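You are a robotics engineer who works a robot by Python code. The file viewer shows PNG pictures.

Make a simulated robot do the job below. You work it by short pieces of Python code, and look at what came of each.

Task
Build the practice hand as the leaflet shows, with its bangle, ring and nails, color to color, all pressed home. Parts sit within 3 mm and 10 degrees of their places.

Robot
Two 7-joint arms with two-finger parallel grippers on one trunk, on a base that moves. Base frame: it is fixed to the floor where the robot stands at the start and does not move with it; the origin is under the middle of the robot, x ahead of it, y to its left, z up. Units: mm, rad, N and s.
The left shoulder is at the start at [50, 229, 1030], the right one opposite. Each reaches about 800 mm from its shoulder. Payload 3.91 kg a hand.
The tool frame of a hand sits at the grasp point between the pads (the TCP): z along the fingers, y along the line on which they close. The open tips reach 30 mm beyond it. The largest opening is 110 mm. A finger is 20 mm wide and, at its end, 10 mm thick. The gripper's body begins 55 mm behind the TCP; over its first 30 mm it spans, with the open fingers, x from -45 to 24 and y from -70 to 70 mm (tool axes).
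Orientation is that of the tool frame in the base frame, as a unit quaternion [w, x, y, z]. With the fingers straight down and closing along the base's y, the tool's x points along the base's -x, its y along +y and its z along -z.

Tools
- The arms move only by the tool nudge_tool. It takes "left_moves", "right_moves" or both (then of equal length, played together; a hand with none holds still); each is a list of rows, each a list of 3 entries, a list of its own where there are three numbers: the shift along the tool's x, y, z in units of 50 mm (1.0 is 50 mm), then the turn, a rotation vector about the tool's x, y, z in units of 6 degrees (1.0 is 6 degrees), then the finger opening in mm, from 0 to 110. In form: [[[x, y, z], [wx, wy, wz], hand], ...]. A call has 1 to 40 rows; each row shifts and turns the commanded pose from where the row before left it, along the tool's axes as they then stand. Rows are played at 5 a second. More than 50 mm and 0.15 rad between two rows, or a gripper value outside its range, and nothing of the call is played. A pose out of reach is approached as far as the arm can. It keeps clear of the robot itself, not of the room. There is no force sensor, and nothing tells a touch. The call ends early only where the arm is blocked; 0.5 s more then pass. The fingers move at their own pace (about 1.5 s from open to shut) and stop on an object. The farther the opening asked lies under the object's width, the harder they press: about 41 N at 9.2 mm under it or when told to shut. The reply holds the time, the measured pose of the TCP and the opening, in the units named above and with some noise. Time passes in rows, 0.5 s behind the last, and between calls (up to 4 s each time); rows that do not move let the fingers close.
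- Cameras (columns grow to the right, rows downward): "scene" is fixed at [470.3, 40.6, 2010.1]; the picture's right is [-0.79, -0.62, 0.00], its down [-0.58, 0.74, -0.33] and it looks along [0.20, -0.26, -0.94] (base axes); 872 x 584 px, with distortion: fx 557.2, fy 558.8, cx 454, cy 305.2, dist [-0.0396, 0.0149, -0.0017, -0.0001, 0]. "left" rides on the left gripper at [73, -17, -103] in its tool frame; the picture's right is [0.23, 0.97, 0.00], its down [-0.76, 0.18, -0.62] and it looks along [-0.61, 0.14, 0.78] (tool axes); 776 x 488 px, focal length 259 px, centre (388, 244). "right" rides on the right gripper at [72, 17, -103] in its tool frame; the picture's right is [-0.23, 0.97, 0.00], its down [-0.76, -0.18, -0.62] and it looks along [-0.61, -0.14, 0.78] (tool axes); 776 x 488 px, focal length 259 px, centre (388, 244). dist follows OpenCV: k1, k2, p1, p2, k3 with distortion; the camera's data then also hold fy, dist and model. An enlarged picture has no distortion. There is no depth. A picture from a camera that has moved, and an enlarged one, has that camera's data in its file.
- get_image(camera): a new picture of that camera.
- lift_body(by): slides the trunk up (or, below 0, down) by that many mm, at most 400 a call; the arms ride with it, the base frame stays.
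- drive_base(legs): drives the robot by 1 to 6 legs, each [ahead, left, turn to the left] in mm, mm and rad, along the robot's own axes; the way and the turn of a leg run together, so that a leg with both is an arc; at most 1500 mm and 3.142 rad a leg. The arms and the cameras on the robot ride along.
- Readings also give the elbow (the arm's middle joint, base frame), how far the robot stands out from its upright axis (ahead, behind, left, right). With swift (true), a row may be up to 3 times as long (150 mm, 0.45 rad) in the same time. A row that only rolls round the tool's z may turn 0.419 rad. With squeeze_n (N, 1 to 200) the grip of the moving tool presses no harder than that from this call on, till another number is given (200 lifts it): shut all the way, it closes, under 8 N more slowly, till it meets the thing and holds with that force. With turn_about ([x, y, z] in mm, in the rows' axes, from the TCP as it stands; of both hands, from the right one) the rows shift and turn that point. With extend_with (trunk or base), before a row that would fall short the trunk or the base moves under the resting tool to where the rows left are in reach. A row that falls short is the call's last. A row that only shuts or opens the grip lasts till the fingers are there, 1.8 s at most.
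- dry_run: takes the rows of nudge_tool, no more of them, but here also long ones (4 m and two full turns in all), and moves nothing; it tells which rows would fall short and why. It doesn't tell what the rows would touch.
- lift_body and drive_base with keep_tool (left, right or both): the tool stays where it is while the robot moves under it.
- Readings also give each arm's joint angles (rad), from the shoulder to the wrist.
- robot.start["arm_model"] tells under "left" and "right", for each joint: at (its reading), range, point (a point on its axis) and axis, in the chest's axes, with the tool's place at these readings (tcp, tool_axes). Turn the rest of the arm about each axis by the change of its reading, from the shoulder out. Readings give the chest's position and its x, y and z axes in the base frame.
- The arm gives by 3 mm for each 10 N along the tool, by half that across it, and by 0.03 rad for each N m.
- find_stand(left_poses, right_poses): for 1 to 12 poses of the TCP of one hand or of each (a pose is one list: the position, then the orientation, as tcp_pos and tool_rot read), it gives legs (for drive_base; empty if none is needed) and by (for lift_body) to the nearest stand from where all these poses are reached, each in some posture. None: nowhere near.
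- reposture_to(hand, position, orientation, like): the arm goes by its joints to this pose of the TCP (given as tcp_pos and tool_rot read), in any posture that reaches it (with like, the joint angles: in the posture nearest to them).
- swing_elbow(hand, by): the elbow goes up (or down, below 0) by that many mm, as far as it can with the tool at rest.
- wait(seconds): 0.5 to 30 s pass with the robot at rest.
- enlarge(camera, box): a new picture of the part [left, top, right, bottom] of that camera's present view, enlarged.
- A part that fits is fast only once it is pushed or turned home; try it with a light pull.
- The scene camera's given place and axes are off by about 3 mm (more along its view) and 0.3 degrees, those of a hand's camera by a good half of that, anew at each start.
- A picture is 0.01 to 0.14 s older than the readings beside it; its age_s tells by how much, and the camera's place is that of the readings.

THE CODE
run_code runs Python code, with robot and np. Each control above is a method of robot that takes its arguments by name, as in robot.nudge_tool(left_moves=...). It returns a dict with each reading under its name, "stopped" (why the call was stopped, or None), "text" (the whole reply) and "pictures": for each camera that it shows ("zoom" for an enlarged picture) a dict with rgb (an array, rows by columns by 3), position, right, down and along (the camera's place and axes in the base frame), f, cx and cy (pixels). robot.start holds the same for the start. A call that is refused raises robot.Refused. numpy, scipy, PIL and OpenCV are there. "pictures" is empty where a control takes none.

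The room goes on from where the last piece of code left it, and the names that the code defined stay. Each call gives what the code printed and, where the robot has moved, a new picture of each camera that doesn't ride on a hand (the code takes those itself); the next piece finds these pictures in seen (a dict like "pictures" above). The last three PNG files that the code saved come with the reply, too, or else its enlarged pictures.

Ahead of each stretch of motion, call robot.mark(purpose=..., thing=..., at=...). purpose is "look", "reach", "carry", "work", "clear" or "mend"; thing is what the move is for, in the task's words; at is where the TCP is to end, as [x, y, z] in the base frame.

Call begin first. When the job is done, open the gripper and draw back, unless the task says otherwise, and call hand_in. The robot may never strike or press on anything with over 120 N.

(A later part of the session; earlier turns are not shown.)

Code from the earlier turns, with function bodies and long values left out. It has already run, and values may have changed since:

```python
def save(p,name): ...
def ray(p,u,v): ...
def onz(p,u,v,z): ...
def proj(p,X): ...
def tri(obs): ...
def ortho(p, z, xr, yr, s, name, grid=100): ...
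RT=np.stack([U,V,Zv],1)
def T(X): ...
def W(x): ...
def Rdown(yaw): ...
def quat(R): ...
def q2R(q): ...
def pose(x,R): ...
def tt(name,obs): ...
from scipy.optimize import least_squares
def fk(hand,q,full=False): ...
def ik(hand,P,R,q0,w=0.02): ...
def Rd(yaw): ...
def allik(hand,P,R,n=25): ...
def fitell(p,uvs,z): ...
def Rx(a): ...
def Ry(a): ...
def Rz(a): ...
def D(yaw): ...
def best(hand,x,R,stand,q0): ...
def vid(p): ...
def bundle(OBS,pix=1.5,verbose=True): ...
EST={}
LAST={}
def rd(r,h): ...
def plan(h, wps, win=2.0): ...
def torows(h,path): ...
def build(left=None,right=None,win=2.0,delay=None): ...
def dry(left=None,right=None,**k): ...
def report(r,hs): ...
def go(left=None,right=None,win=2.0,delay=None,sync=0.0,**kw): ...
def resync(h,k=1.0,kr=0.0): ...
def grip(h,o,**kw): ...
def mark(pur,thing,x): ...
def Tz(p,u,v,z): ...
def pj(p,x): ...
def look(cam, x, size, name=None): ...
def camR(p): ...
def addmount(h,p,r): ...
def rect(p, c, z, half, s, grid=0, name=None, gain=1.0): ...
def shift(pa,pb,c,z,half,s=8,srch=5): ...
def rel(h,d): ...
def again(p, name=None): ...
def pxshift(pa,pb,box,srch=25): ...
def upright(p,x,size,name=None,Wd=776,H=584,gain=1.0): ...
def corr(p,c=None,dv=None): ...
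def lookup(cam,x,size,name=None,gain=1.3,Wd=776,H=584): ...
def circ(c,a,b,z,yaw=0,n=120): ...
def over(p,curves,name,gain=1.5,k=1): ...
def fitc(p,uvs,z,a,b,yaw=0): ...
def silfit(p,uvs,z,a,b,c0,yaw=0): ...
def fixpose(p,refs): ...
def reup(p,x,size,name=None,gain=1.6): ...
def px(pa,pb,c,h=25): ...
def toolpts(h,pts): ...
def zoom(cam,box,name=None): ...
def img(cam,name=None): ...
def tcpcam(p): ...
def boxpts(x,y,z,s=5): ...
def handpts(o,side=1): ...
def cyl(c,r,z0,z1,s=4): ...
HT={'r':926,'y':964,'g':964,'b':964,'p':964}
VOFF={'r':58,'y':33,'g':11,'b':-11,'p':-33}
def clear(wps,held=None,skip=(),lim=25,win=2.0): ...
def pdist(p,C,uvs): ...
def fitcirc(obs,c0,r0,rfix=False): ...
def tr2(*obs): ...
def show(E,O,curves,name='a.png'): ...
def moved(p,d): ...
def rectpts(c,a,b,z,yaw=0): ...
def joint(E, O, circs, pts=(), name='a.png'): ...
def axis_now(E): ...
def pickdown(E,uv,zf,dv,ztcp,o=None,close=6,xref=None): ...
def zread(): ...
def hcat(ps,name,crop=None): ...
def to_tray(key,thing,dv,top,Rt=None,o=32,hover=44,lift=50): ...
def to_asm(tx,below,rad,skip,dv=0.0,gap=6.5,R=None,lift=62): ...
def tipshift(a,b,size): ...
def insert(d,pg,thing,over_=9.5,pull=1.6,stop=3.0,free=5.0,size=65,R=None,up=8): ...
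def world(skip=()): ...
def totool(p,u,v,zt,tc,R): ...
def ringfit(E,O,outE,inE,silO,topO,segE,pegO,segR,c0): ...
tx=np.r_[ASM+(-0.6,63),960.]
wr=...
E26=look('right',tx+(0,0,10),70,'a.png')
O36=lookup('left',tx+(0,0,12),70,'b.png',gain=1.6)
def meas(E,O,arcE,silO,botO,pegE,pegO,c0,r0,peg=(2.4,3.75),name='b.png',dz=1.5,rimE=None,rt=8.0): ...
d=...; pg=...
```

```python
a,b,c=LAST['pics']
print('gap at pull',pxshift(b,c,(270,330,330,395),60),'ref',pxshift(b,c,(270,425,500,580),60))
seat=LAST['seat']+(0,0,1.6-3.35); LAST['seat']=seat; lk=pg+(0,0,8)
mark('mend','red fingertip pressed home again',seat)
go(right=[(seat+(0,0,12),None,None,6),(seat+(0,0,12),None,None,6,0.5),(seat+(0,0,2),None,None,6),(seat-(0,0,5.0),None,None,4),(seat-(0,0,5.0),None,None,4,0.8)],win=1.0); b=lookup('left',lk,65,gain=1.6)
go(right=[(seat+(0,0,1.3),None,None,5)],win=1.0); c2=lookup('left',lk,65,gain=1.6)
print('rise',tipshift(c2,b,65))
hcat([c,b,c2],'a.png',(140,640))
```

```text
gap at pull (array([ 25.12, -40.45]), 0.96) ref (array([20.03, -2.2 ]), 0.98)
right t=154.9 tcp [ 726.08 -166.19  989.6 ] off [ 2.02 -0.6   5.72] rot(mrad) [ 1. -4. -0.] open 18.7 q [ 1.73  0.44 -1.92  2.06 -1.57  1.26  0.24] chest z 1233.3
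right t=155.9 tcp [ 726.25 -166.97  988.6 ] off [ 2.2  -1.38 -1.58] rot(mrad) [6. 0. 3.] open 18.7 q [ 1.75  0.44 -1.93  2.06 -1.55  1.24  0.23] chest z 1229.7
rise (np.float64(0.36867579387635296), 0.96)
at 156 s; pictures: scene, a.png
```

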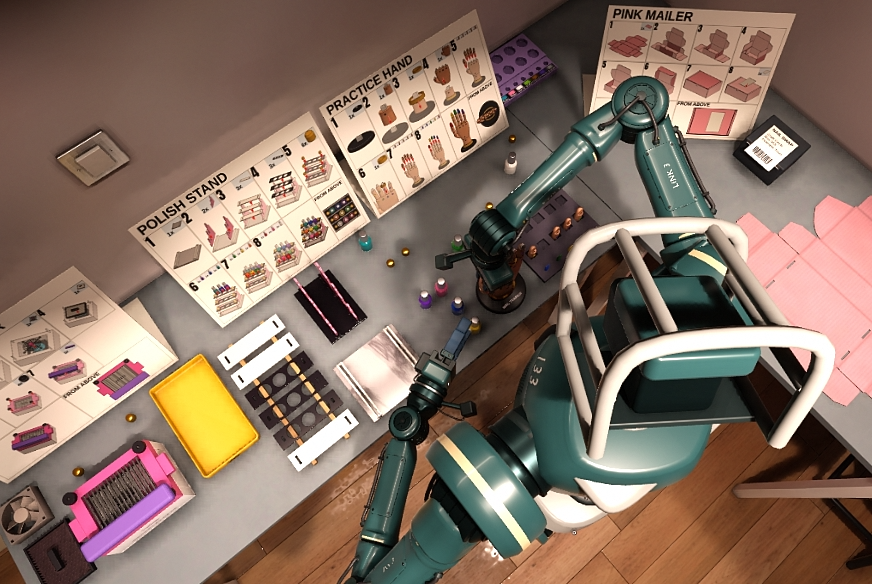

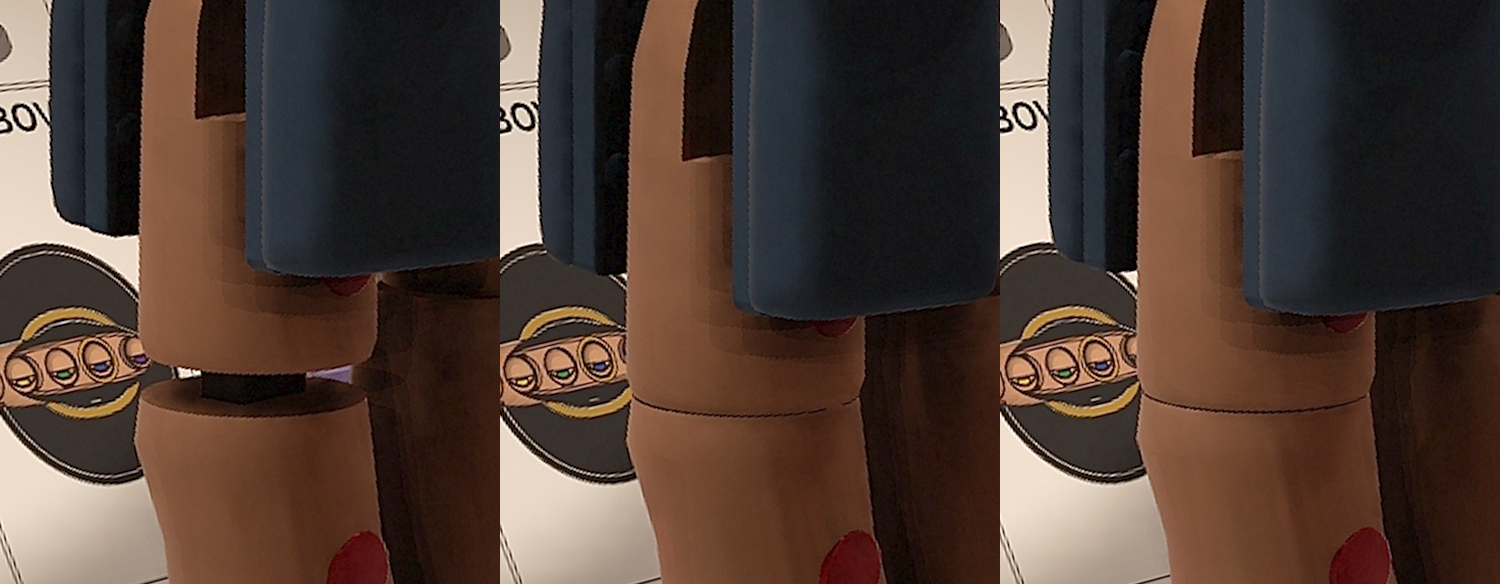

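```python
RED=dict(seat=seat.copy(),R=EST['right'][1].copy(),pg=pg.copy())
mark('clear','red fingertip',rel('right',(0,0,70)))
r=grip('right',31)
HT['r']=989; VOFF['r']=62.4
p=EST['right'][0]; t=np.array([725.3,-239.5,1054.])
wr=[(p+(0,2,62),None,None,30),(t+(0,40,8),D(-90.5),33,35),(t,None,33,25)]
clear(wr+[(t-(0,0,65),None,33,20)],None,lim=20)
mark('mend','ring, to press it home and try it with a gentle pull',(727,-238.3,988.5))
r=go(right=wr)
E27=look('right',(727,-238.5,1005),90,'a.png'); O37=lookup('left',(727,-215,985),130,'b.png',gain=1.6); print(tcpcam(E27))
```

```text
right t=156.5 tcp [ 729.17 -165.81  989.9 ] off [ 5.12 -0.22 -0.28] rot(mrad) [4. 1. 3.] open 30.4 q [ 1.75  0.44 -1.93  2.06 -1.55  1.24  0.23] chest z 1229.8
11 rows; near: {('fingers', 'finger r'): (4.3, 1), ('fingers', 'finger y'): (6.1, 2), ('fingers', 'finger g'): (11.0, 6), ('fingers', 'finger b'): (6.0, 7), ('fingers', 'palm'): (3.9, 10)}
right t=158.6 tcp [ 726.69 -241.95 1055.7 ] off [ 1.39 -2.45  1.7 ] rot(mrad) [6. 1. 0.] open 33.1 q [ 1.89  0.73 -1.86  2.19 -1.42  1.37 -0.15] chest z 1230.0
[ 725.3  -241.58 1055.7 ]
at 159 s; pictures: scene, a.png, b.png
```

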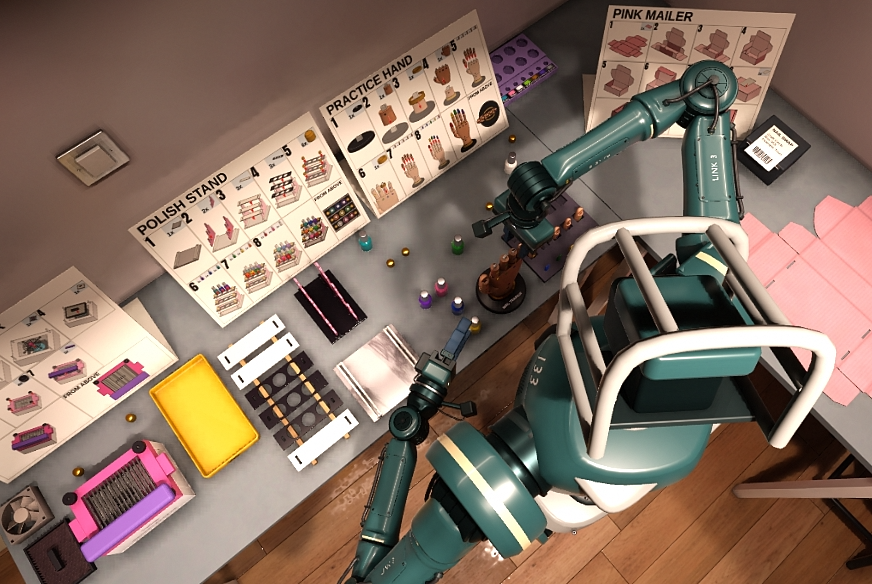

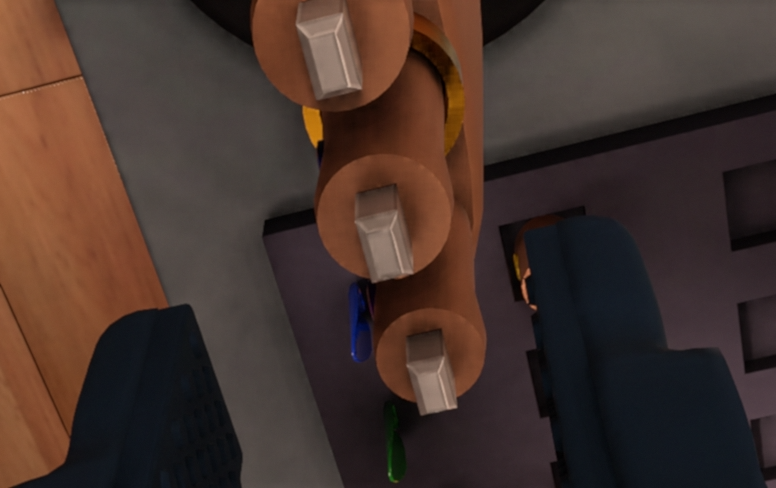

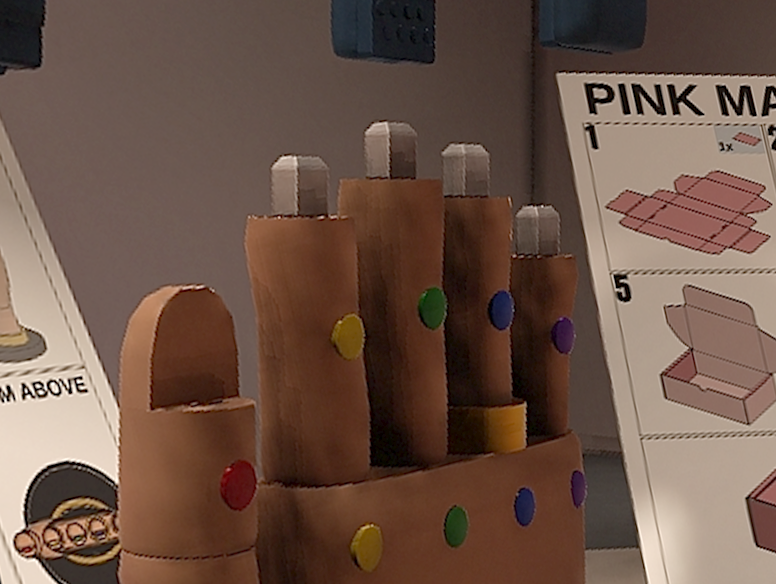

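```python
sb_=Tz(E27,384,218,1000.8); rg_,e=silfit(E27,[(303,108),(306,130),(316,147),(414,12),(440,32),(458,62),(465,100),(461,130),(448,155)],964.7,11.3,11.3,sb_[:2]); a_=axis_now(E27); print(sb_,rg_,e,a_)
print('tips',tr2((E27,191,305),(O37,540,44)))
dl=np.array([rg_[0]-a_[0],rg_[1]-a_[1]]); print(dl)
p=EST['right'][0].copy(); zt=988.6; t=np.array([p[0]+dl[0],p[1]+dl[1],p[2]+zt-1055.5])
r=go(right=[(t+(0,0,50),None,31,14),(t,None,31,18)],win=1.5)
r=grip('right',13)
lk=np.array([727,-238.5,966.]); O38=lookup('left',lk,65,'a.png',gain=1.8); E28=look('right',(727,-238.5,985),90,'b.png')
```

```text
[ 726.89 -237.09 1000.8 ] [ 727.51 -235.87] 0.91 [ 724.6  -241.78 1055.7 ]
tips (array([ 707.44, -230.8 , 1026.28]), 0.29)
[2.91 5.91]
right t=160.2 tcp [ 729.13 -236.29  986.9 ] off [ 0.92 -2.69 -0.2 ] rot(mrad) [3. 0. 0.] open 31.0 q [ 1.74  0.69 -1.94  2.16 -1.61  1.27 -0.11] chest z 1230.0
right t=160.7 tcp [ 727.95 -234.71  988.4 ] off [-0.25 -1.11  1.3 ] rot(mrad) [6. 1. 0.] open 20.0 q [ 1.74  0.69 -1.94  2.16 -1.61  1.28 -0.11] chest z 1230.0
at 161 s; pictures: scene, a.png, b.png
```

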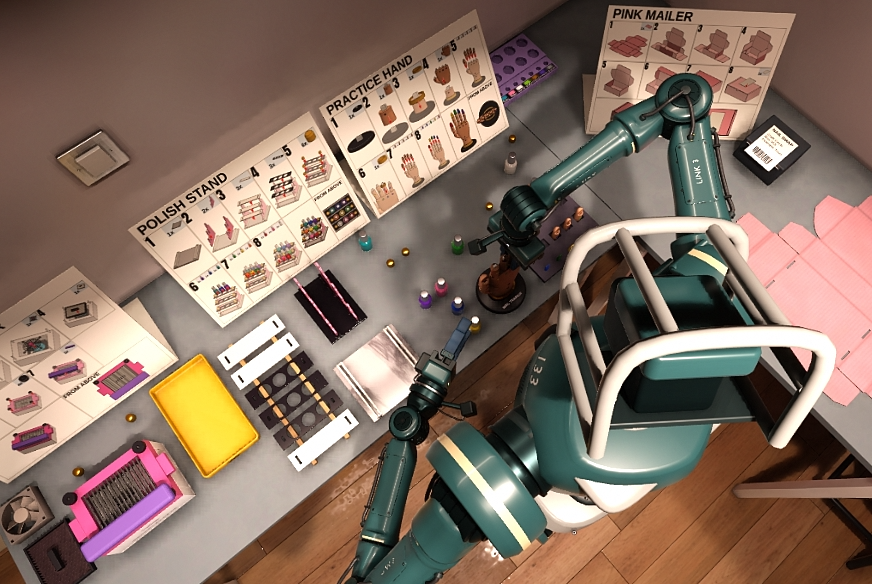

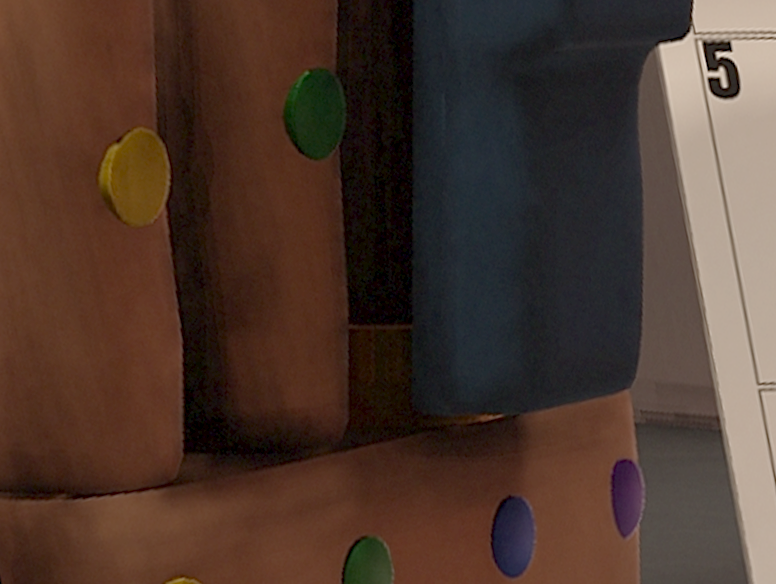

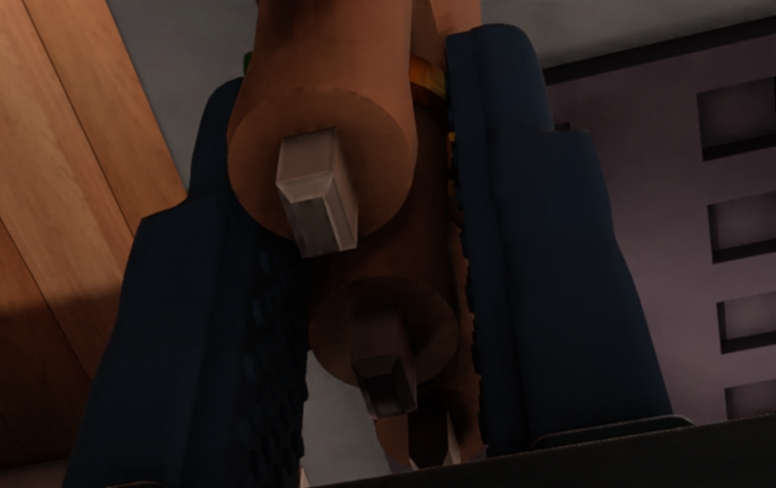

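```python
seat=EST['right'][0].copy(); LAST['seat']=seat
def rise(a,b): return (-pxshift(a,b,(400,370,660,450),50)[0][1]+pxshift(a,b,(480,490,660,580),50)[0][1])/11.94
r=go(right=[(seat+(0,0,1.3),None,None,4)],win=1.0); c1=lookup('left',lk,65,gain=1.8); g=rise(O38,c1); print('rise',g)
if g>0.6:
    r=go(right=[(seat+(0,-0.4,22),None,None,12),(seat+(0,-0.8,47),None,None,12),(seat+(0,-0.8,47),None,None,12,0.8),(seat+(0,-0.8,40),None,None,6),(seat+(0,-0.6,34),None,None,8)],win=1.0)
    O39=lookup('left',lk+(0,0,28),65,'b.png',gain=1.8)
hcat([O38,c1],'a.png',(200,700))
```

```text
right t=161.2 tcp [ 728.33 -234.11  988.4 ] off [ 0.13 -0.51  0.  ] rot(mrad) [3. 0. 0.] open 19.8 q [ 1.74  0.68 -1.94  2.16 -1.61  1.28 -0.11] chest z 1230.0
rise 0.1043411586402449
at 161 s; pictures: scene, a.png
```

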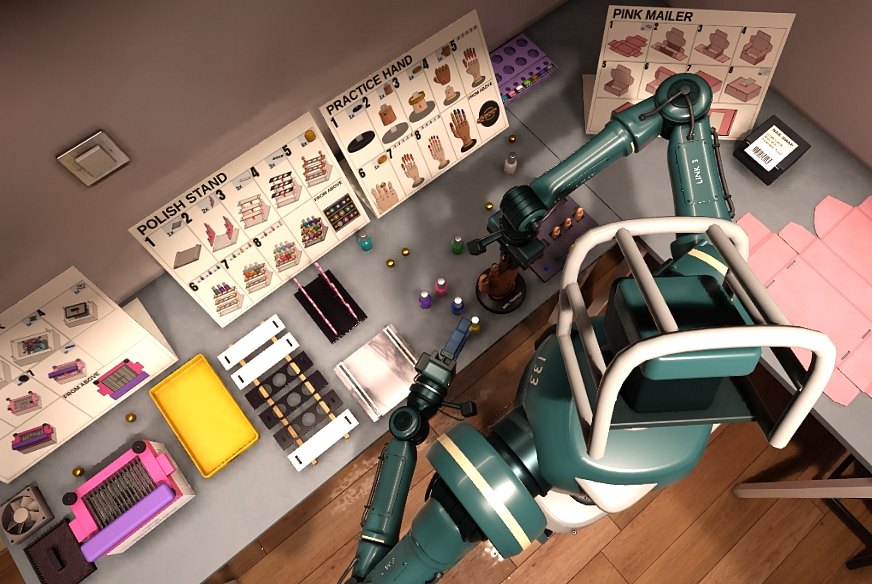

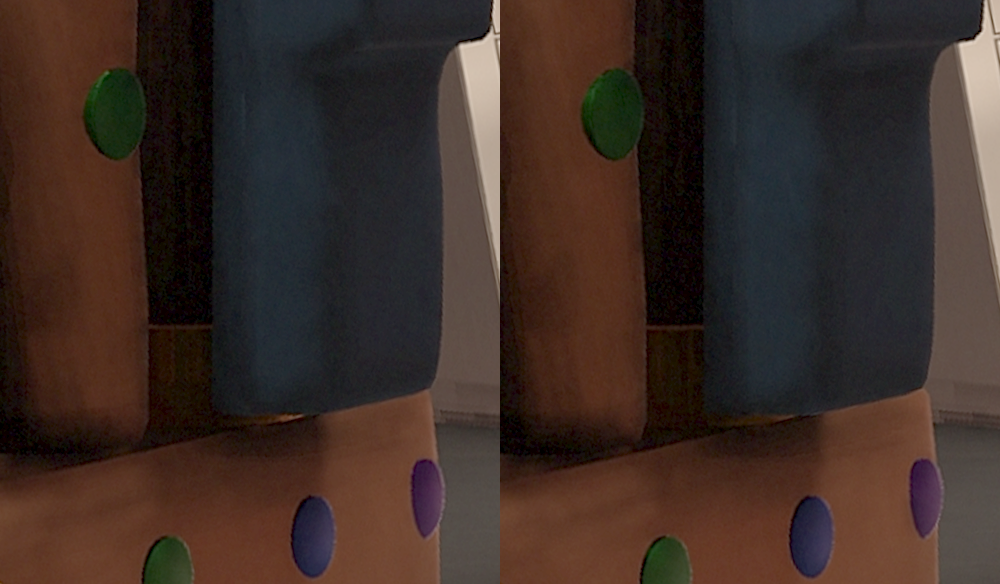

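```python
r=go(right=[(seat+(0,0,2.2),None,None,4)],win=1.0); c2=lookup('left',lk,65,gain=1.8); g=rise(O38,c2); print('rise',g)
print('bg',pxshift(O38,c2,(670,20,770,120))[0],pxshift(O38,c1,(670,20,770,120))[0],'dot',px(O38,c2,(315,113),50)[0],px(O38,c1,(315,113),50)[0])
hcat([O38,c1,c2],'a.png',(260,760))
```

```text
right t=161.8 tcp [ 728.79 -235.24  988.8 ] off [ 0.58 -1.64 -0.5 ] rot(mrad) [1. 2. 2.] open 19.8 q [ 1.74  0.68 -1.94  2.16 -1.6   1.28 -0.11] chest z 1229.9
rise 0.6672285734309223
bg [-0.95  0.3 ] [-0.22  0.06] dot [-6.17  1.24] [-2.25  0.38]
at 162 s; pictures: scene, a.png
```

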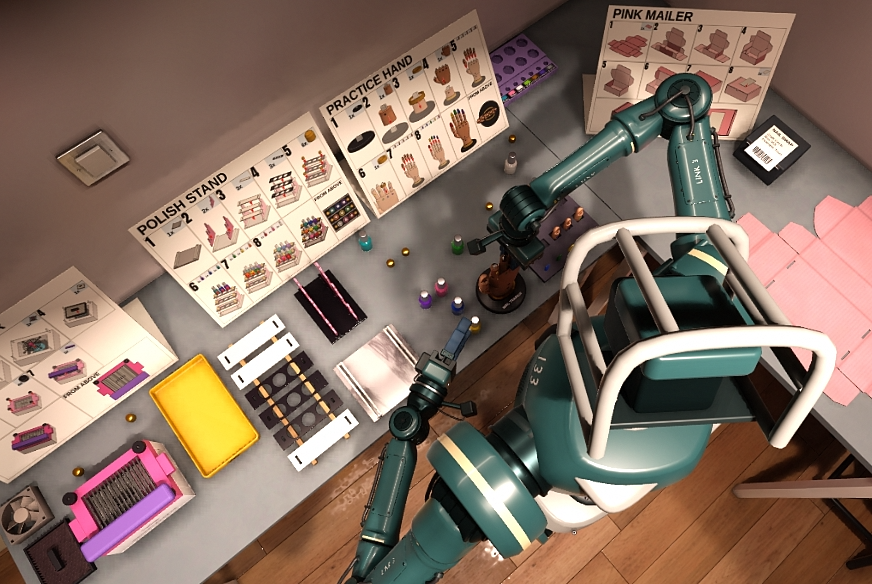

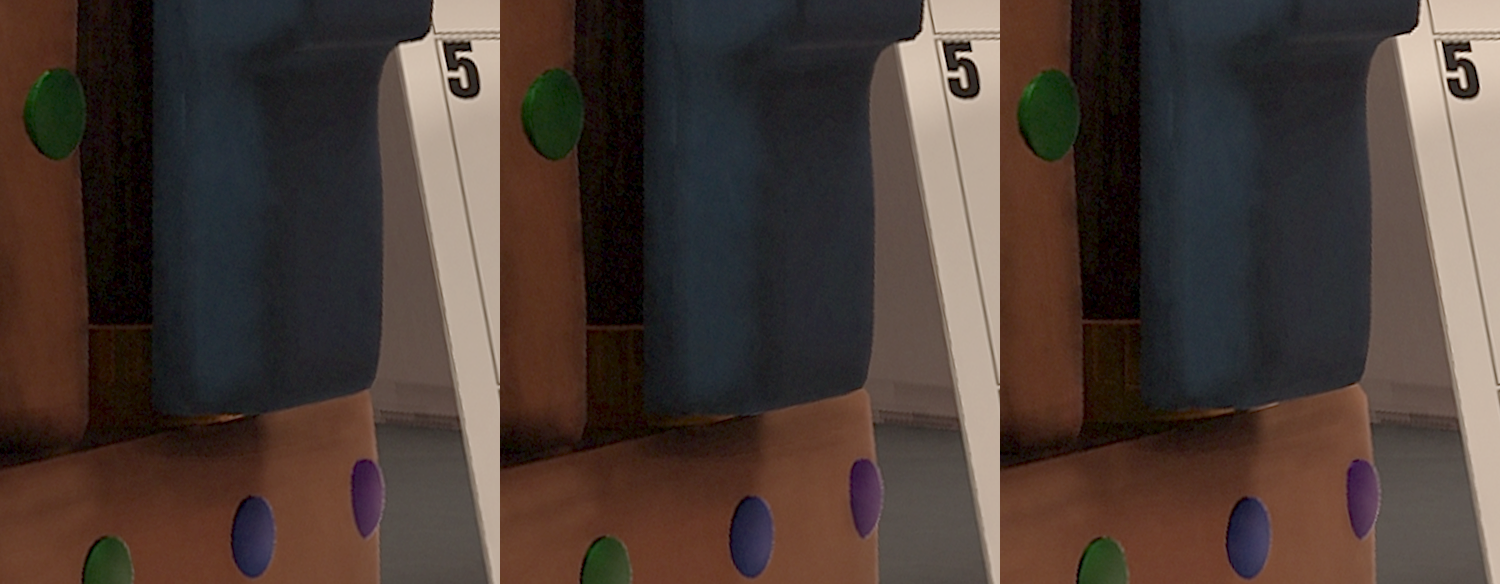

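```python
r=go(right=[(seat+(0,-0.4,22),None,None,12),(seat+(0,-0.8,47.5),None,None,12),(seat+(0,-0.8,47.5),None,None,12,0.8),(seat+(0,-0.8,39),None,None,5)],win=1.0)
O39=lookup('left',lk+(0,0,36),65,'b.png',gain=1.8); lag=zread()-seat[2]-39-1.0; print(lag)
```

```text
right t=163.6 tcp [ 730.74 -234.8  1032.7 ] off [ 2.54 -0.41  6.6 ] rot(mrad) [ 3. -3. -1.] open 20.1 q [ 1.82  0.7  -1.88  2.17 -1.5   1.34 -0.13] chest z 1231.9
5.350000000000136
at 164 s; pictures: scene, b.png
```

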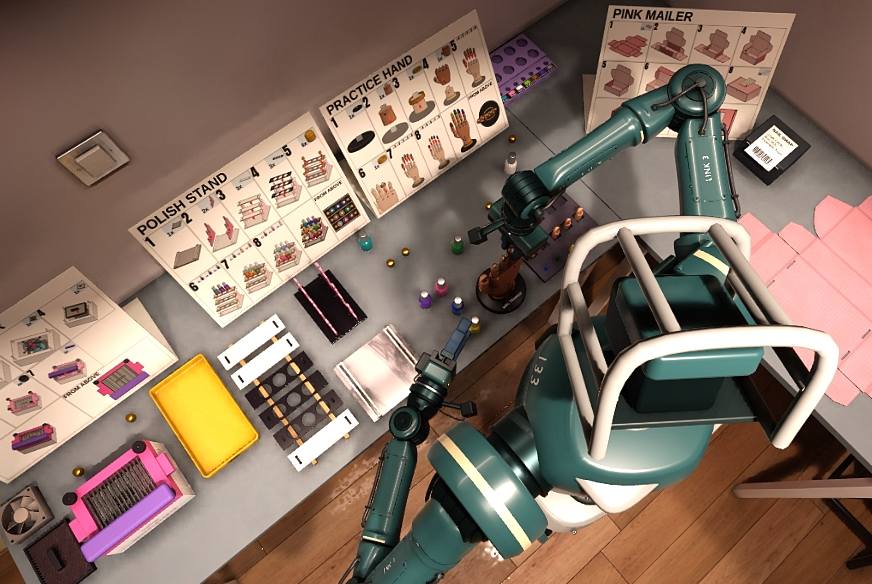

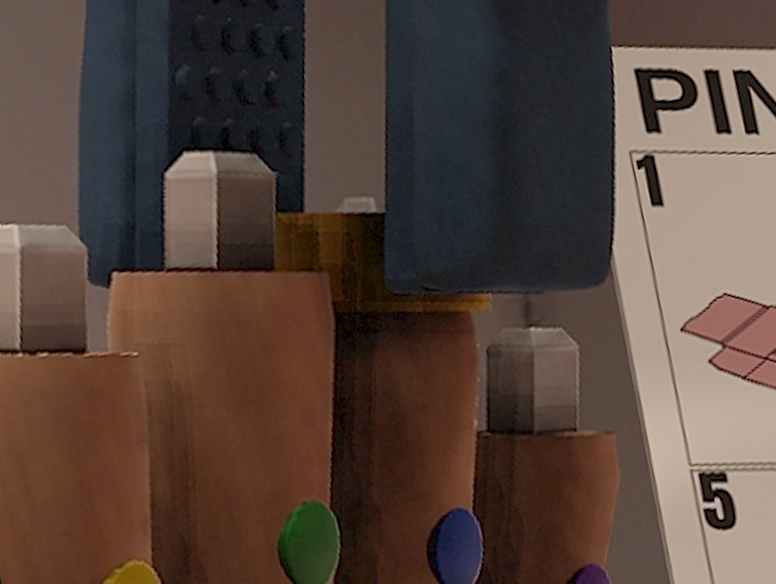

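```python
r=go(right=[(seat+(0,-0.8,47.5),None,None,6)],win=1.0)
txb=np.array([727,-238.8,1000.8])
O40=lookup('left',txb+(0,0,4),65,'b.png',gain=1.8); E29=look('right',txb+(0,0,5),60,'a.png'); print(tcpcam(E29))
```

```text
right t=164.5 tcp [ 729.79 -235.12 1033.1 ] off [ 1.58 -0.72 -1.5 ] rot(mrad) [3. 0. 2.] open 19.7 q [ 1.83  0.7  -1.88  2.17 -1.49  1.34 -0.14] chest z 1232.3
[ 728.24 -234.99 1034.3 ]
at 165 s; pictures: scene, b.png, a.png
```

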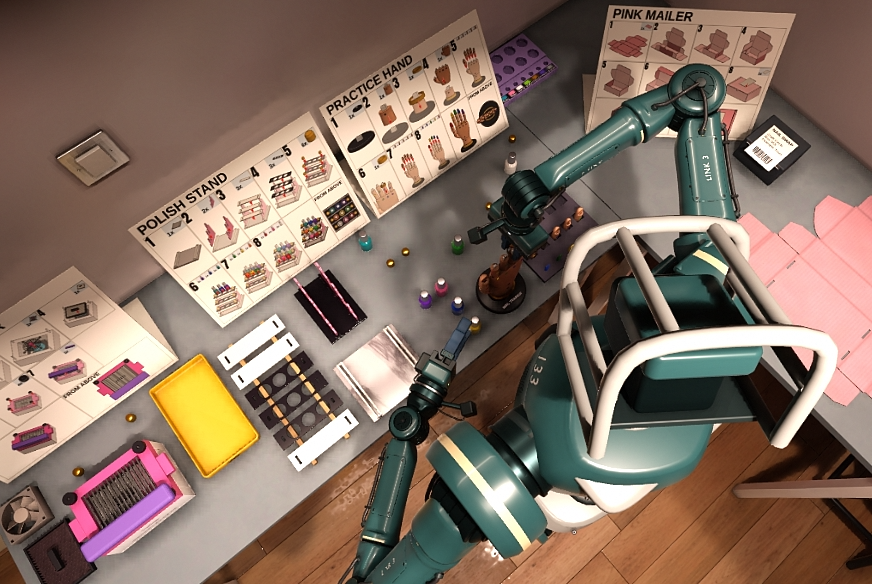

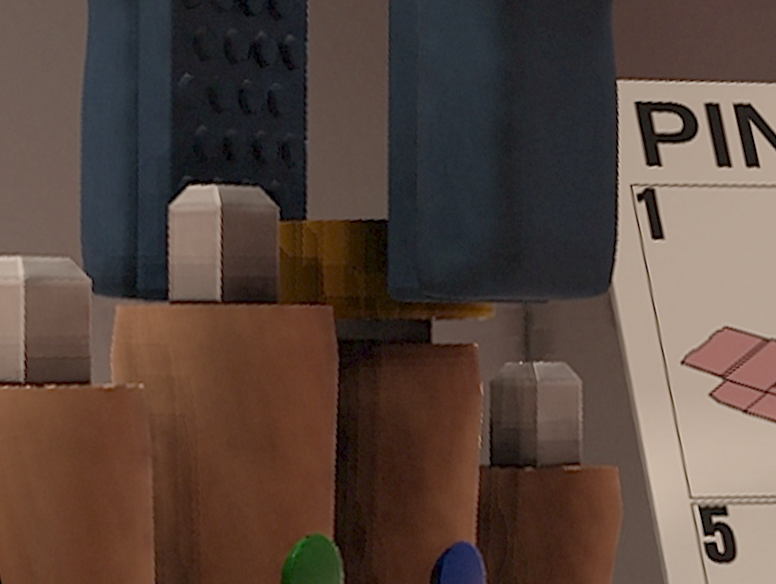

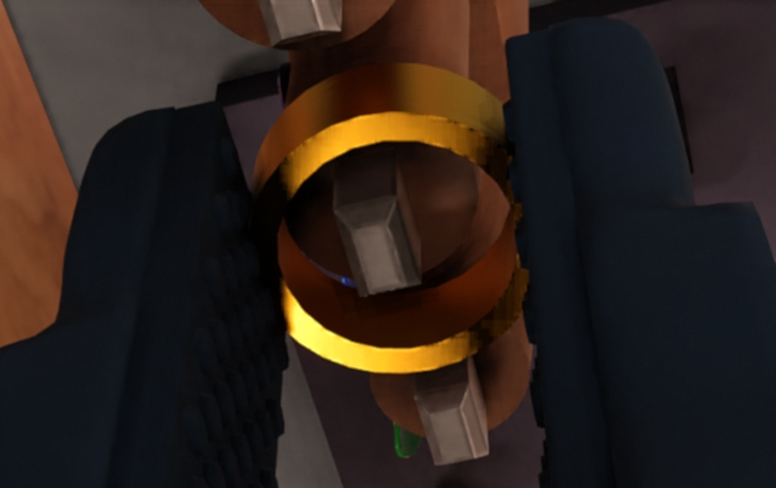

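```python
outE=[(254,225),(280,165),(330,125),(390,112),(450,121),(497,146),(290,330),(335,362),(395,373),(460,360),(505,325)]
inE=[(278,235),(300,185),(345,151),(395,141),(450,151),(490,180),(300,295),(340,333),(395,347),(450,338),(495,300)]
zr=1000.8+(343-220)/11.94; print(zr)
ro=silfit(E29,outE,zr,11.26,11.26,txb[:2]); ri=silfit(E29,inE,zr,9.14,9.14,txb[:2]); pk=Tz(E29,381,257,1010.1); print(ro,ri,pk)
dd=pk[:2]-0.5*(ro[0]+ri[0]); print(dd)
rt=corr(O40)['right']@RT; print('observer: ring is off by',(494-483)/11.94-(11.26-8.26),'model says',-dd@rt[:2], rt)
over(E29,[circ(ro[0],11.26,11.26,zr),circ(ri[0],9.14,9.14,zr),circ(pk,8.26,8.26,1000),rectpts(pk,2.4,3.75,1000.8)],'a.png',gain=2)
```

```text
1011.1015075376883
(array([ 728.37, -236.22]), 0.52) (array([ 728.46, -236.18]), 0.53) [ 726.81 -237.26 1010.1 ]
[-1.61 -1.06]
observer: ring is off by -2.0787269681742044 model says -1.9239483798189538 [-0.83 -0.55 -0.  ]
at 165 s; pictures: a.png
```

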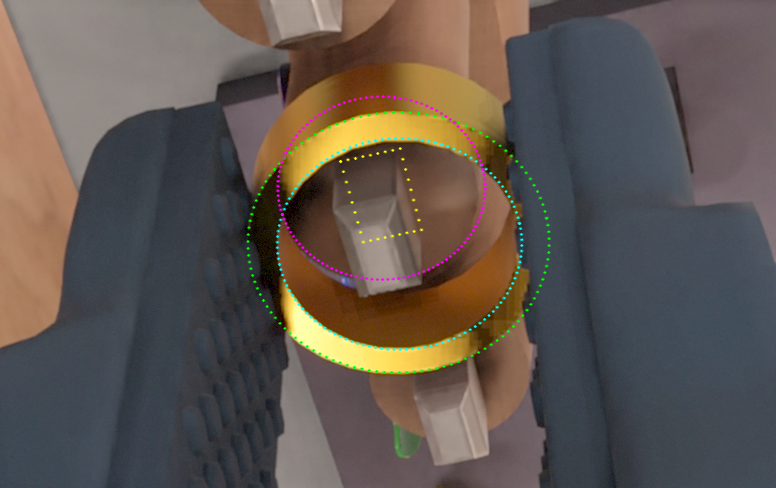

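```python
p1=EST['right'][0].copy(); z1=zread()
r=go(right=[(p1+(-1.75,-1.1,0.5),None,None,3,1.0),(p1+(-1.75,-1.1,-7),None,None,5)],win=1.0)
O41=lookup('left',txb+(0,0,4),65,'b.png',gain=1.8); drop=pxshift(O40,O41,(400,270,620,330),100); print(drop,zread()-z1)
```

```text
right t=165.6 tcp [ 727.23 -235.58 1027.6 ] off [ 0.77 -0.09  0.  ] rot(mrad) [ 3.  0. -1.] open 19.7 q [ 1.81  0.7  -1.89  2.18 -1.51  1.33 -0.13] chest z 1232.5
(array([23.85, 76.66]), 0.8) -5.899999999999864
at 166 s; pictures: scene, b.png
```

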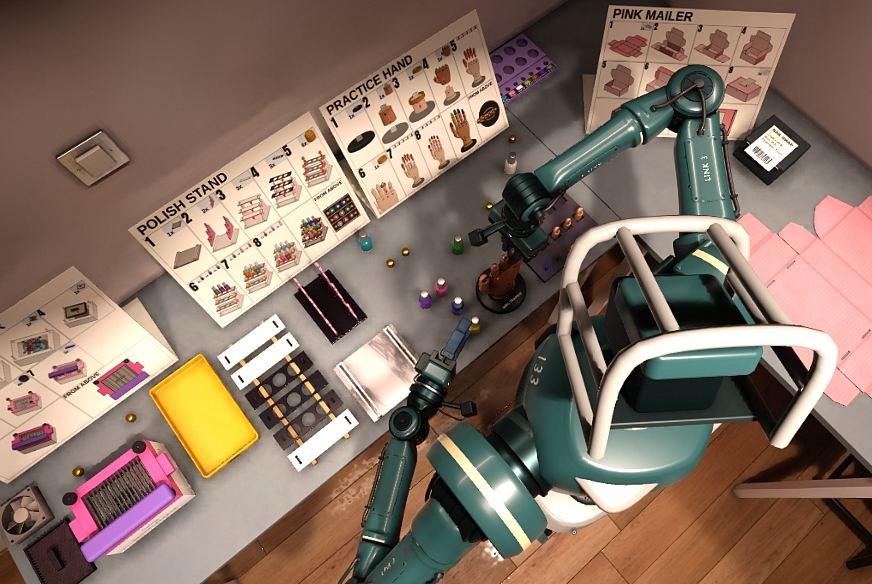

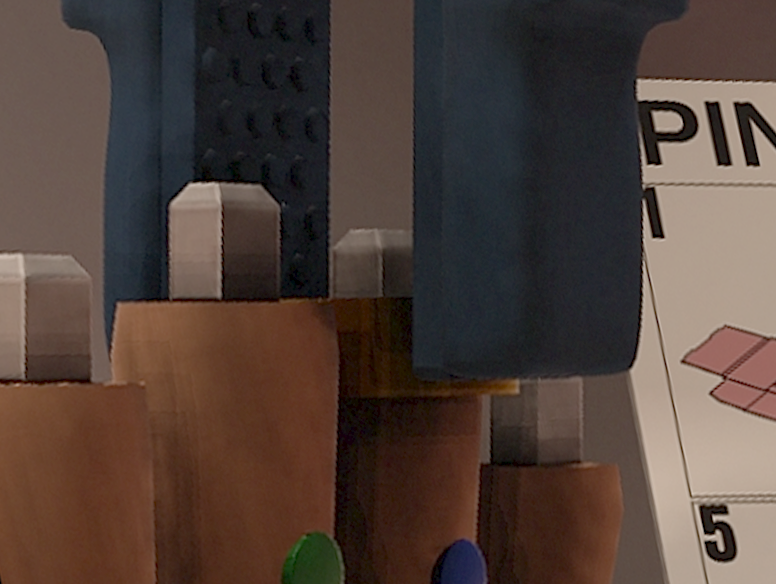

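```python
seat=EST['right'][0]+(0,0.8,-39.7); LAST['seat']=seat
r=go(right=[(seat+(0,0,3),None,None,10)],win=1.5); a=lookup('left',lk,65,gain=1.8)
r=go(right=[(seat-(0,0,8),None,None,4),(seat-(0,0,8),None,None,4,0.8)],win=1.0); b=lookup('left',lk,65,gain=1.8)
g=rise(b,a); print('gap was',g)
seat=seat+(0,0,3-g)
r=go(right=[(seat+(0,0,0.9),None,None,5)],win=1.0); c=lookup('left',lk,65,gain=1.8); print('rise',rise(b,c))
hcat([a,b,c],'a.png',(260,760))
```

```text
right t=167.1 tcp [ 728.2  -235.37  991.1 ] off [ 1.75 -0.67  0.2 ] rot(mrad) [-1. -2.  0.] open 19.7 q [ 1.74  0.68 -1.94  2.16 -1.61  1.29 -0.11] chest z 1232.5
right t=168.2 tcp [ 727.93 -233.69  987.3 ] off [1.48 1.01 7.4 ] rot(mrad) [-1. -4.  3.] open 19.9 q [ 1.72  0.68 -1.94  2.16 -1.63  1.28 -0.1 ] chest z 1232.4
gap was 1.2207758012329115
right t=169.3 tcp [ 728.99 -234.27  990.6 ] off [2.53 0.42 0.02] rot(mrad) [ 2. -1.  3.] open 19.8 q [ 1.76  0.68 -1.96  2.17 -1.6   1.27 -0.11] chest z 1228.5
rise 1.9781995099232887
at 169 s; pictures: scene, a.png
```

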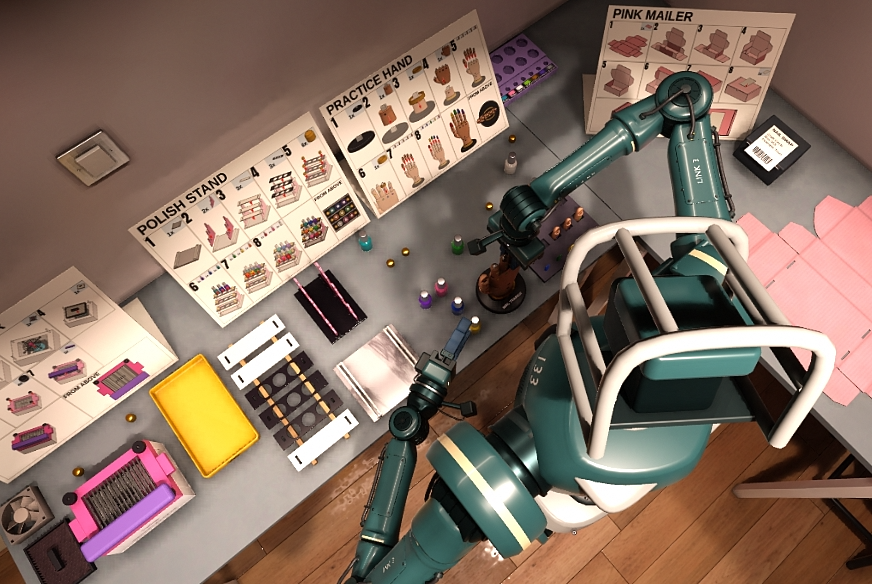

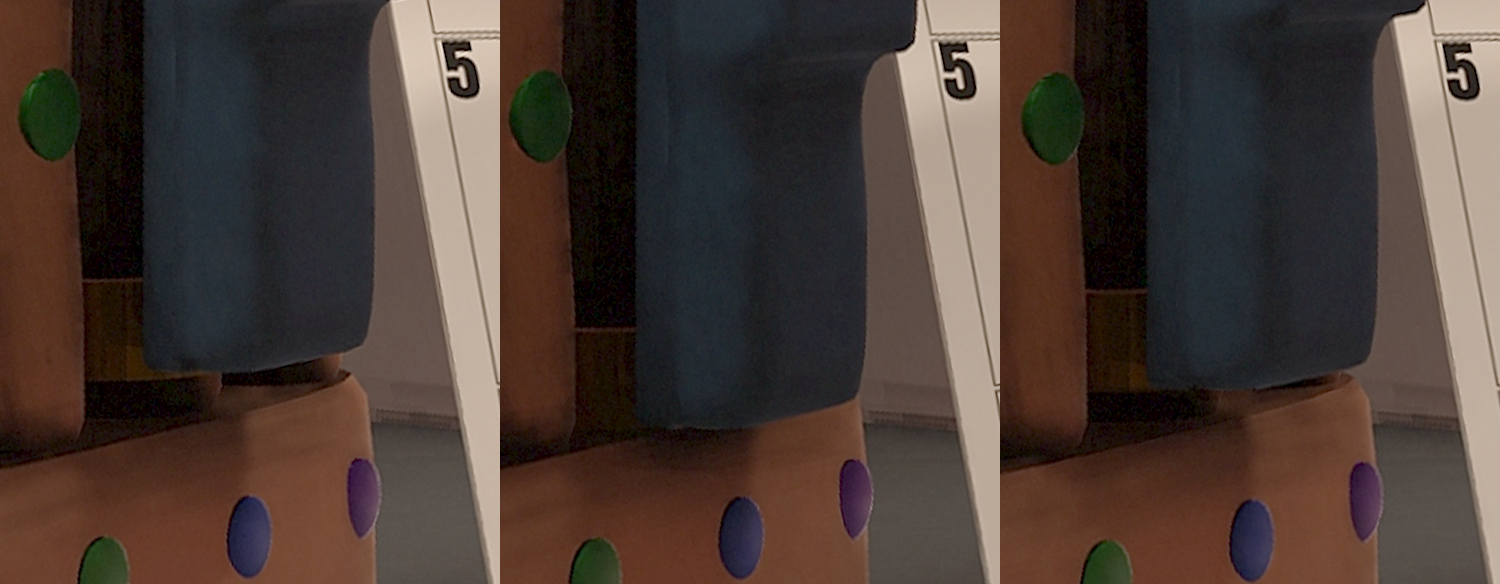

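```python
seat=EST['right'][0]-(0,0,3.4); LAST['seat']=seat
top_=p1+(-1.75,-1.1,0.5)
r=go(right=[(top_,None,None,14),(top_,None,None,14,0.8),(top_-(0,0,7.5),None,None,5)],win=1.0)
O42=lookup('left',txb+(0,0,4),65,'b.png',gain=1.8); dr=pxshift(O41,O42,(400,340,620,410),70); print(dr)
if abs(dr[0][1])<25 and dr[1]>0.8:
    r=go(right=[(seat+(0,0,3),None,None,10),(seat-(0,0,7),None,None,4),(seat-(0,0,7),None,None,4,0.8)],win=1.0); b2=lookup('left',lk,65,gain=1.8)
    r=go(right=[(seat+(0,0,1.2),None,None,5)],win=1.0); c2=lookup('left',lk,65,gain=1.8)
    hcat([c,b2,c2],'a.png',(260,760))
```

```text
right t=171.1 tcp [ 726.91 -234.63 1028.7 ] off [0.46 0.87 1.1 ] rot(mrad) [ 2. -1.  2.] open 19.8 q [ 1.82  0.7  -1.89  2.18 -1.5   1.33 -0.13] chest z 1228.6
(array([0.55, 0.24]), 0.96)
right t=173.0 tcp [ 726.94 -234.73  987.9 ] off [ 0.48 -0.03  7.72] rot(mrad) [-1. -7.  2.] open 19.8 q [ 1.74  0.68 -1.94  2.16 -1.62  1.28 -0.1 ] chest z 1229.5
right t=173.9 tcp [ 728.95 -235.51  989.1 ] off [ 2.5  -0.81  0.72] rot(mrad) [ 2. -1.  2.] open 19.8 q [ 1.75  0.68 -1.96  2.16 -1.61  1.27 -0.1 ] chest z 1231.6
at 174 s; pictures: scene, b.png, a.png
```

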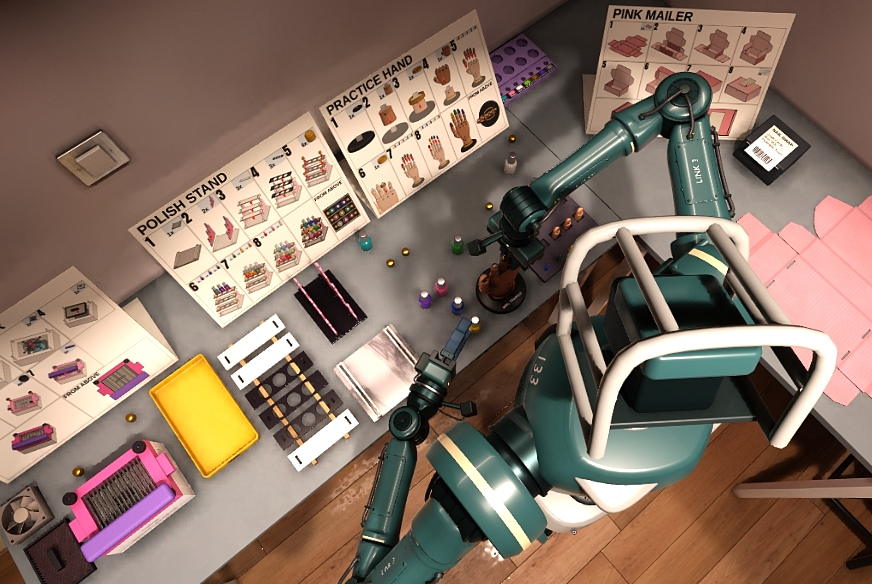

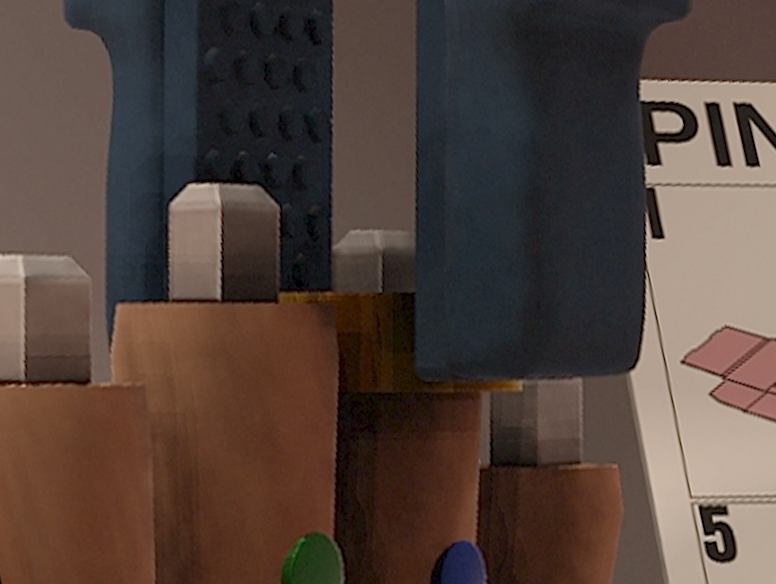

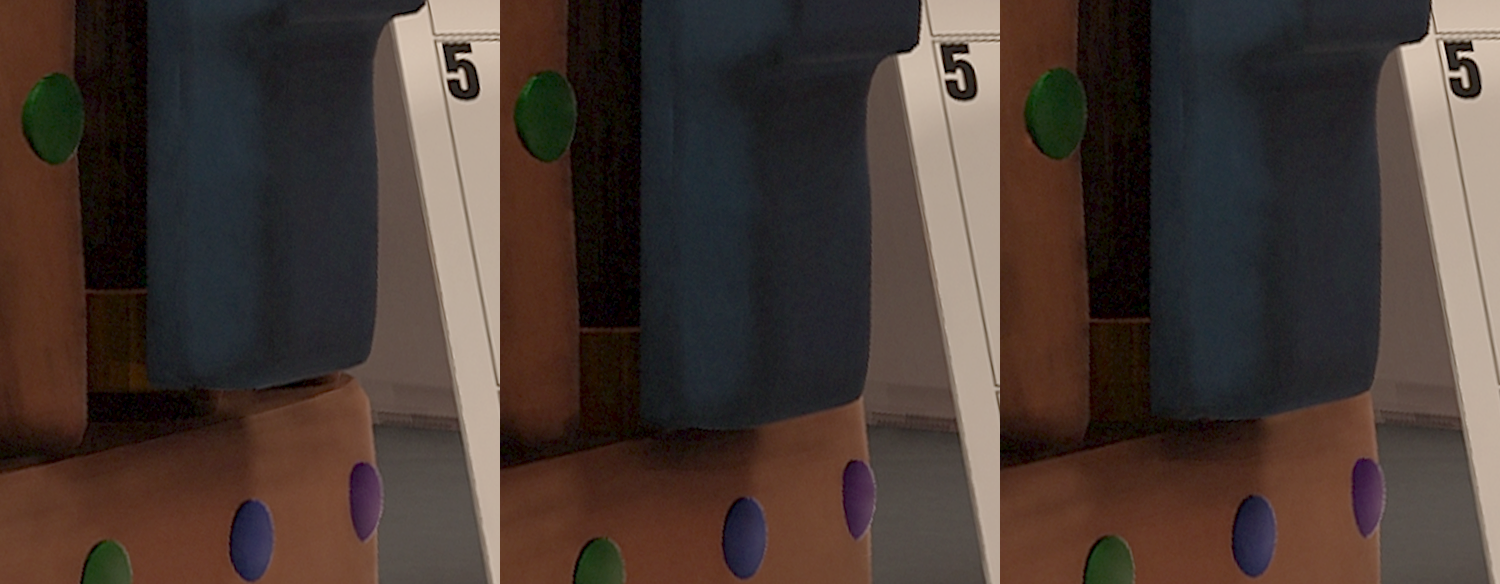

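```python
r=go(right=[(seat-(0,0,0.3),None,None,5)],win=1.0)
mark('clear','ring',rel('right',(0,0,70)))
r=grip('right',33)
p=EST['right'][0]; t=RED['seat']
wr=[(p+(0,0,70),None,None,30),(t+(0,-25,70),RED['R'],33,35),(t+(0,1,52),None,33,25),(t+(0,0,35),None,33,20),(t,None,32,18)]
clear(wr,None,lim=20)
mark('mend','red fingertip, seated anew after the ring',t)
r=go(right=wr)
lk=RED['pg']+(0,0,8); a0=lookup('left',lk,65,'a.png',gain=1.6); E30=look('right',RED['pg']+(0,0,20),70,'b.png')
```

```text
right t=174.6 tcp [ 728.62 -235.38  989.  ] off [ 2.16 -0.68  2.12] rot(mrad) [ 0. -3. -1.] open 19.8 q [ 1.75  0.68 -1.96  2.17 -1.62  1.27 -0.1 ] chest z 1231.8
right t=175.2 tcp [ 728.47 -232.85  987.2 ] off [2.01 1.84 0.32] rot(mrad) [ 0. -3.  2.] open 32.9 q [ 1.74  0.67 -1.96  2.17 -1.62  1.27 -0.09] chest z 1231.8
10 rows; near: {('fingers', 'palm'): (3.1, 9), ('fingers', 'finger b'): (7.0, 2), ('fingers', 'finger g'): (7.8, 3), ('fingers', 'finger y'): (4.4, 6), ('fingers', 'finger r'): (4.9, 9)}
right t=177.6 tcp [ 726.56 -166.49  988.8 ] off [ 2.5  -0.91 -0.08] rot(mrad) [-3. -3.  3.] open 32.9 q [ 1.75  0.44 -1.92  2.06 -1.56  1.26  0.24] chest z 1228.1
at 178 s; pictures: scene, a.png, b.png
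```

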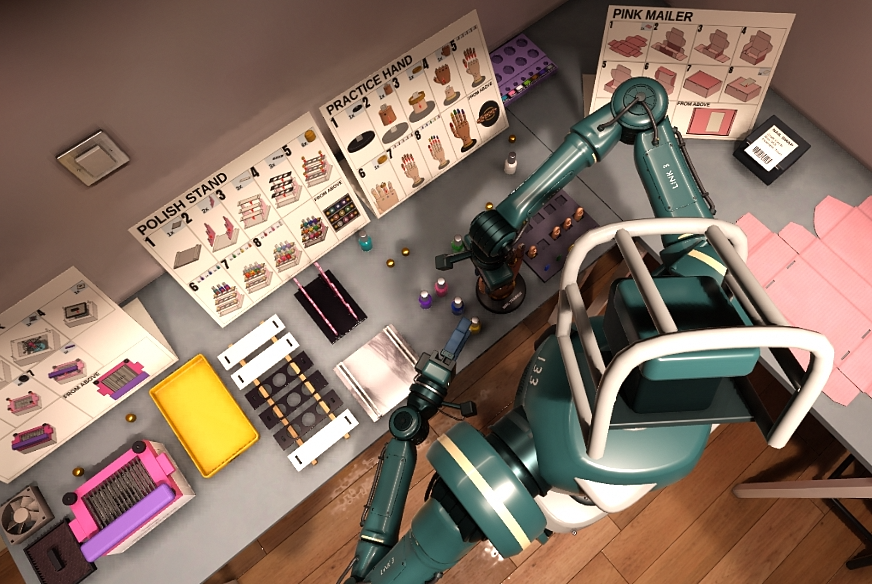

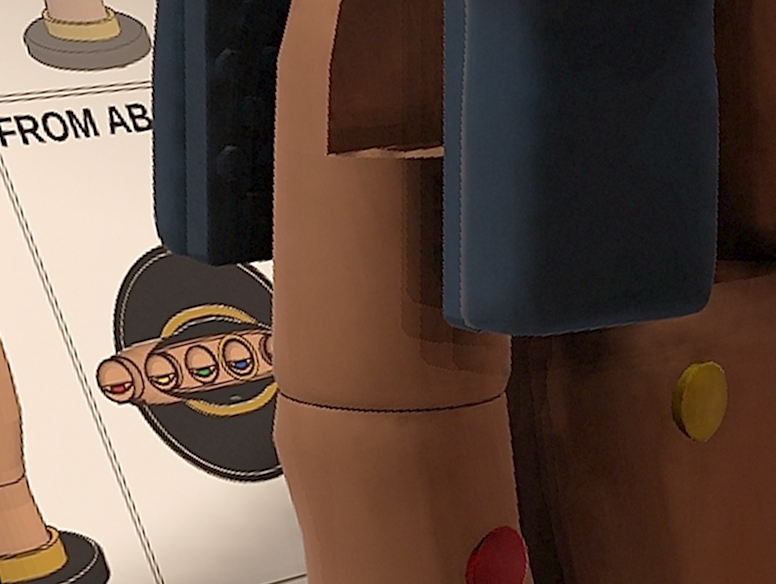

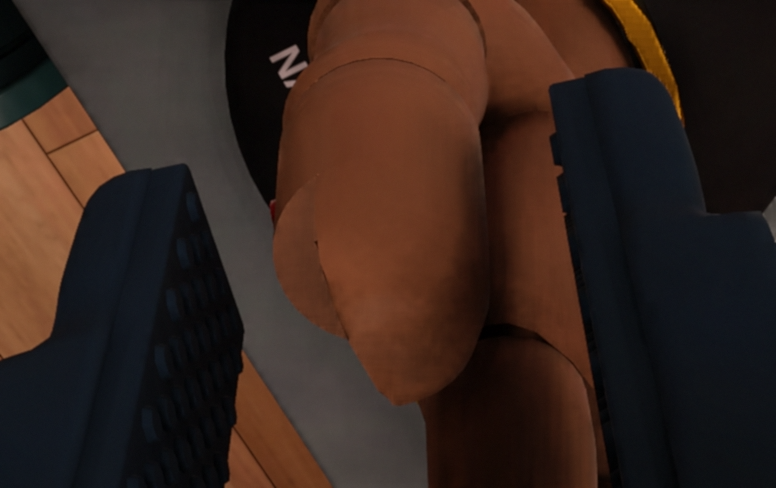

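```python
Rr=EST['right'][1]
q1_=totool(E26,324,257,21,tcpcam(E26),Rr); q2_=totool(E30,317,177,21,tcpcam(E30),Rr); print(q1_,q2_)
dy=q2_[1]-q1_[1]
if abs(dy)>0.5: go(right=[(rel('right',Rr@np.array([0,dy,0])),None,32,4)],win=1.0)
r=grip('right',7); seat=EST['right'][0].copy(); LAST['seat']=seat
a=lookup('left',lk,65,gain=1.6)
go(right=[(seat+(0,0,2.0),None,None,4)],win=1.0); b=lookup('left',lk,65,gain=1.6)
go(right=[(seat+(0,0,4.5),None,None,4)],win=1.0); c=lookup('left',lk,65,gain=1.6)
hcat([a,b,c],'a.png',(140,640))
```

```text
[ 9.62 -4.31 21.  ] [ 9.8  -4.04 21.  ]
right t=178.4 tcp [ 726.44 -166.41  988.7 ] off [ 2.38 -0.83 -0.18] rot(mrad) [-3. -3.  3.] open 18.7 q [ 1.75  0.44 -1.92  2.06 -1.56  1.26  0.24] chest z 1228.1
right t=179.1 tcp [ 726.42 -166.32  988.7 ] off [ 2.36 -0.73 -2.18] rot(mrad) [-6. -3.  3.] open 18.7 q [ 1.75  0.43 -1.92  2.06 -1.56  1.26  0.24] chest z 1228.0
right t=180.1 tcp [ 724.95 -165.72  994.8 ] off [ 0.9  -0.14  1.42] rot(mrad) [-4. -4.  3.] open 18.7 q [ 1.76  0.44 -1.91  2.07 -1.55  1.27  0.24] chest z 1228.2
at 180 s; pictures: scene, a.png
```

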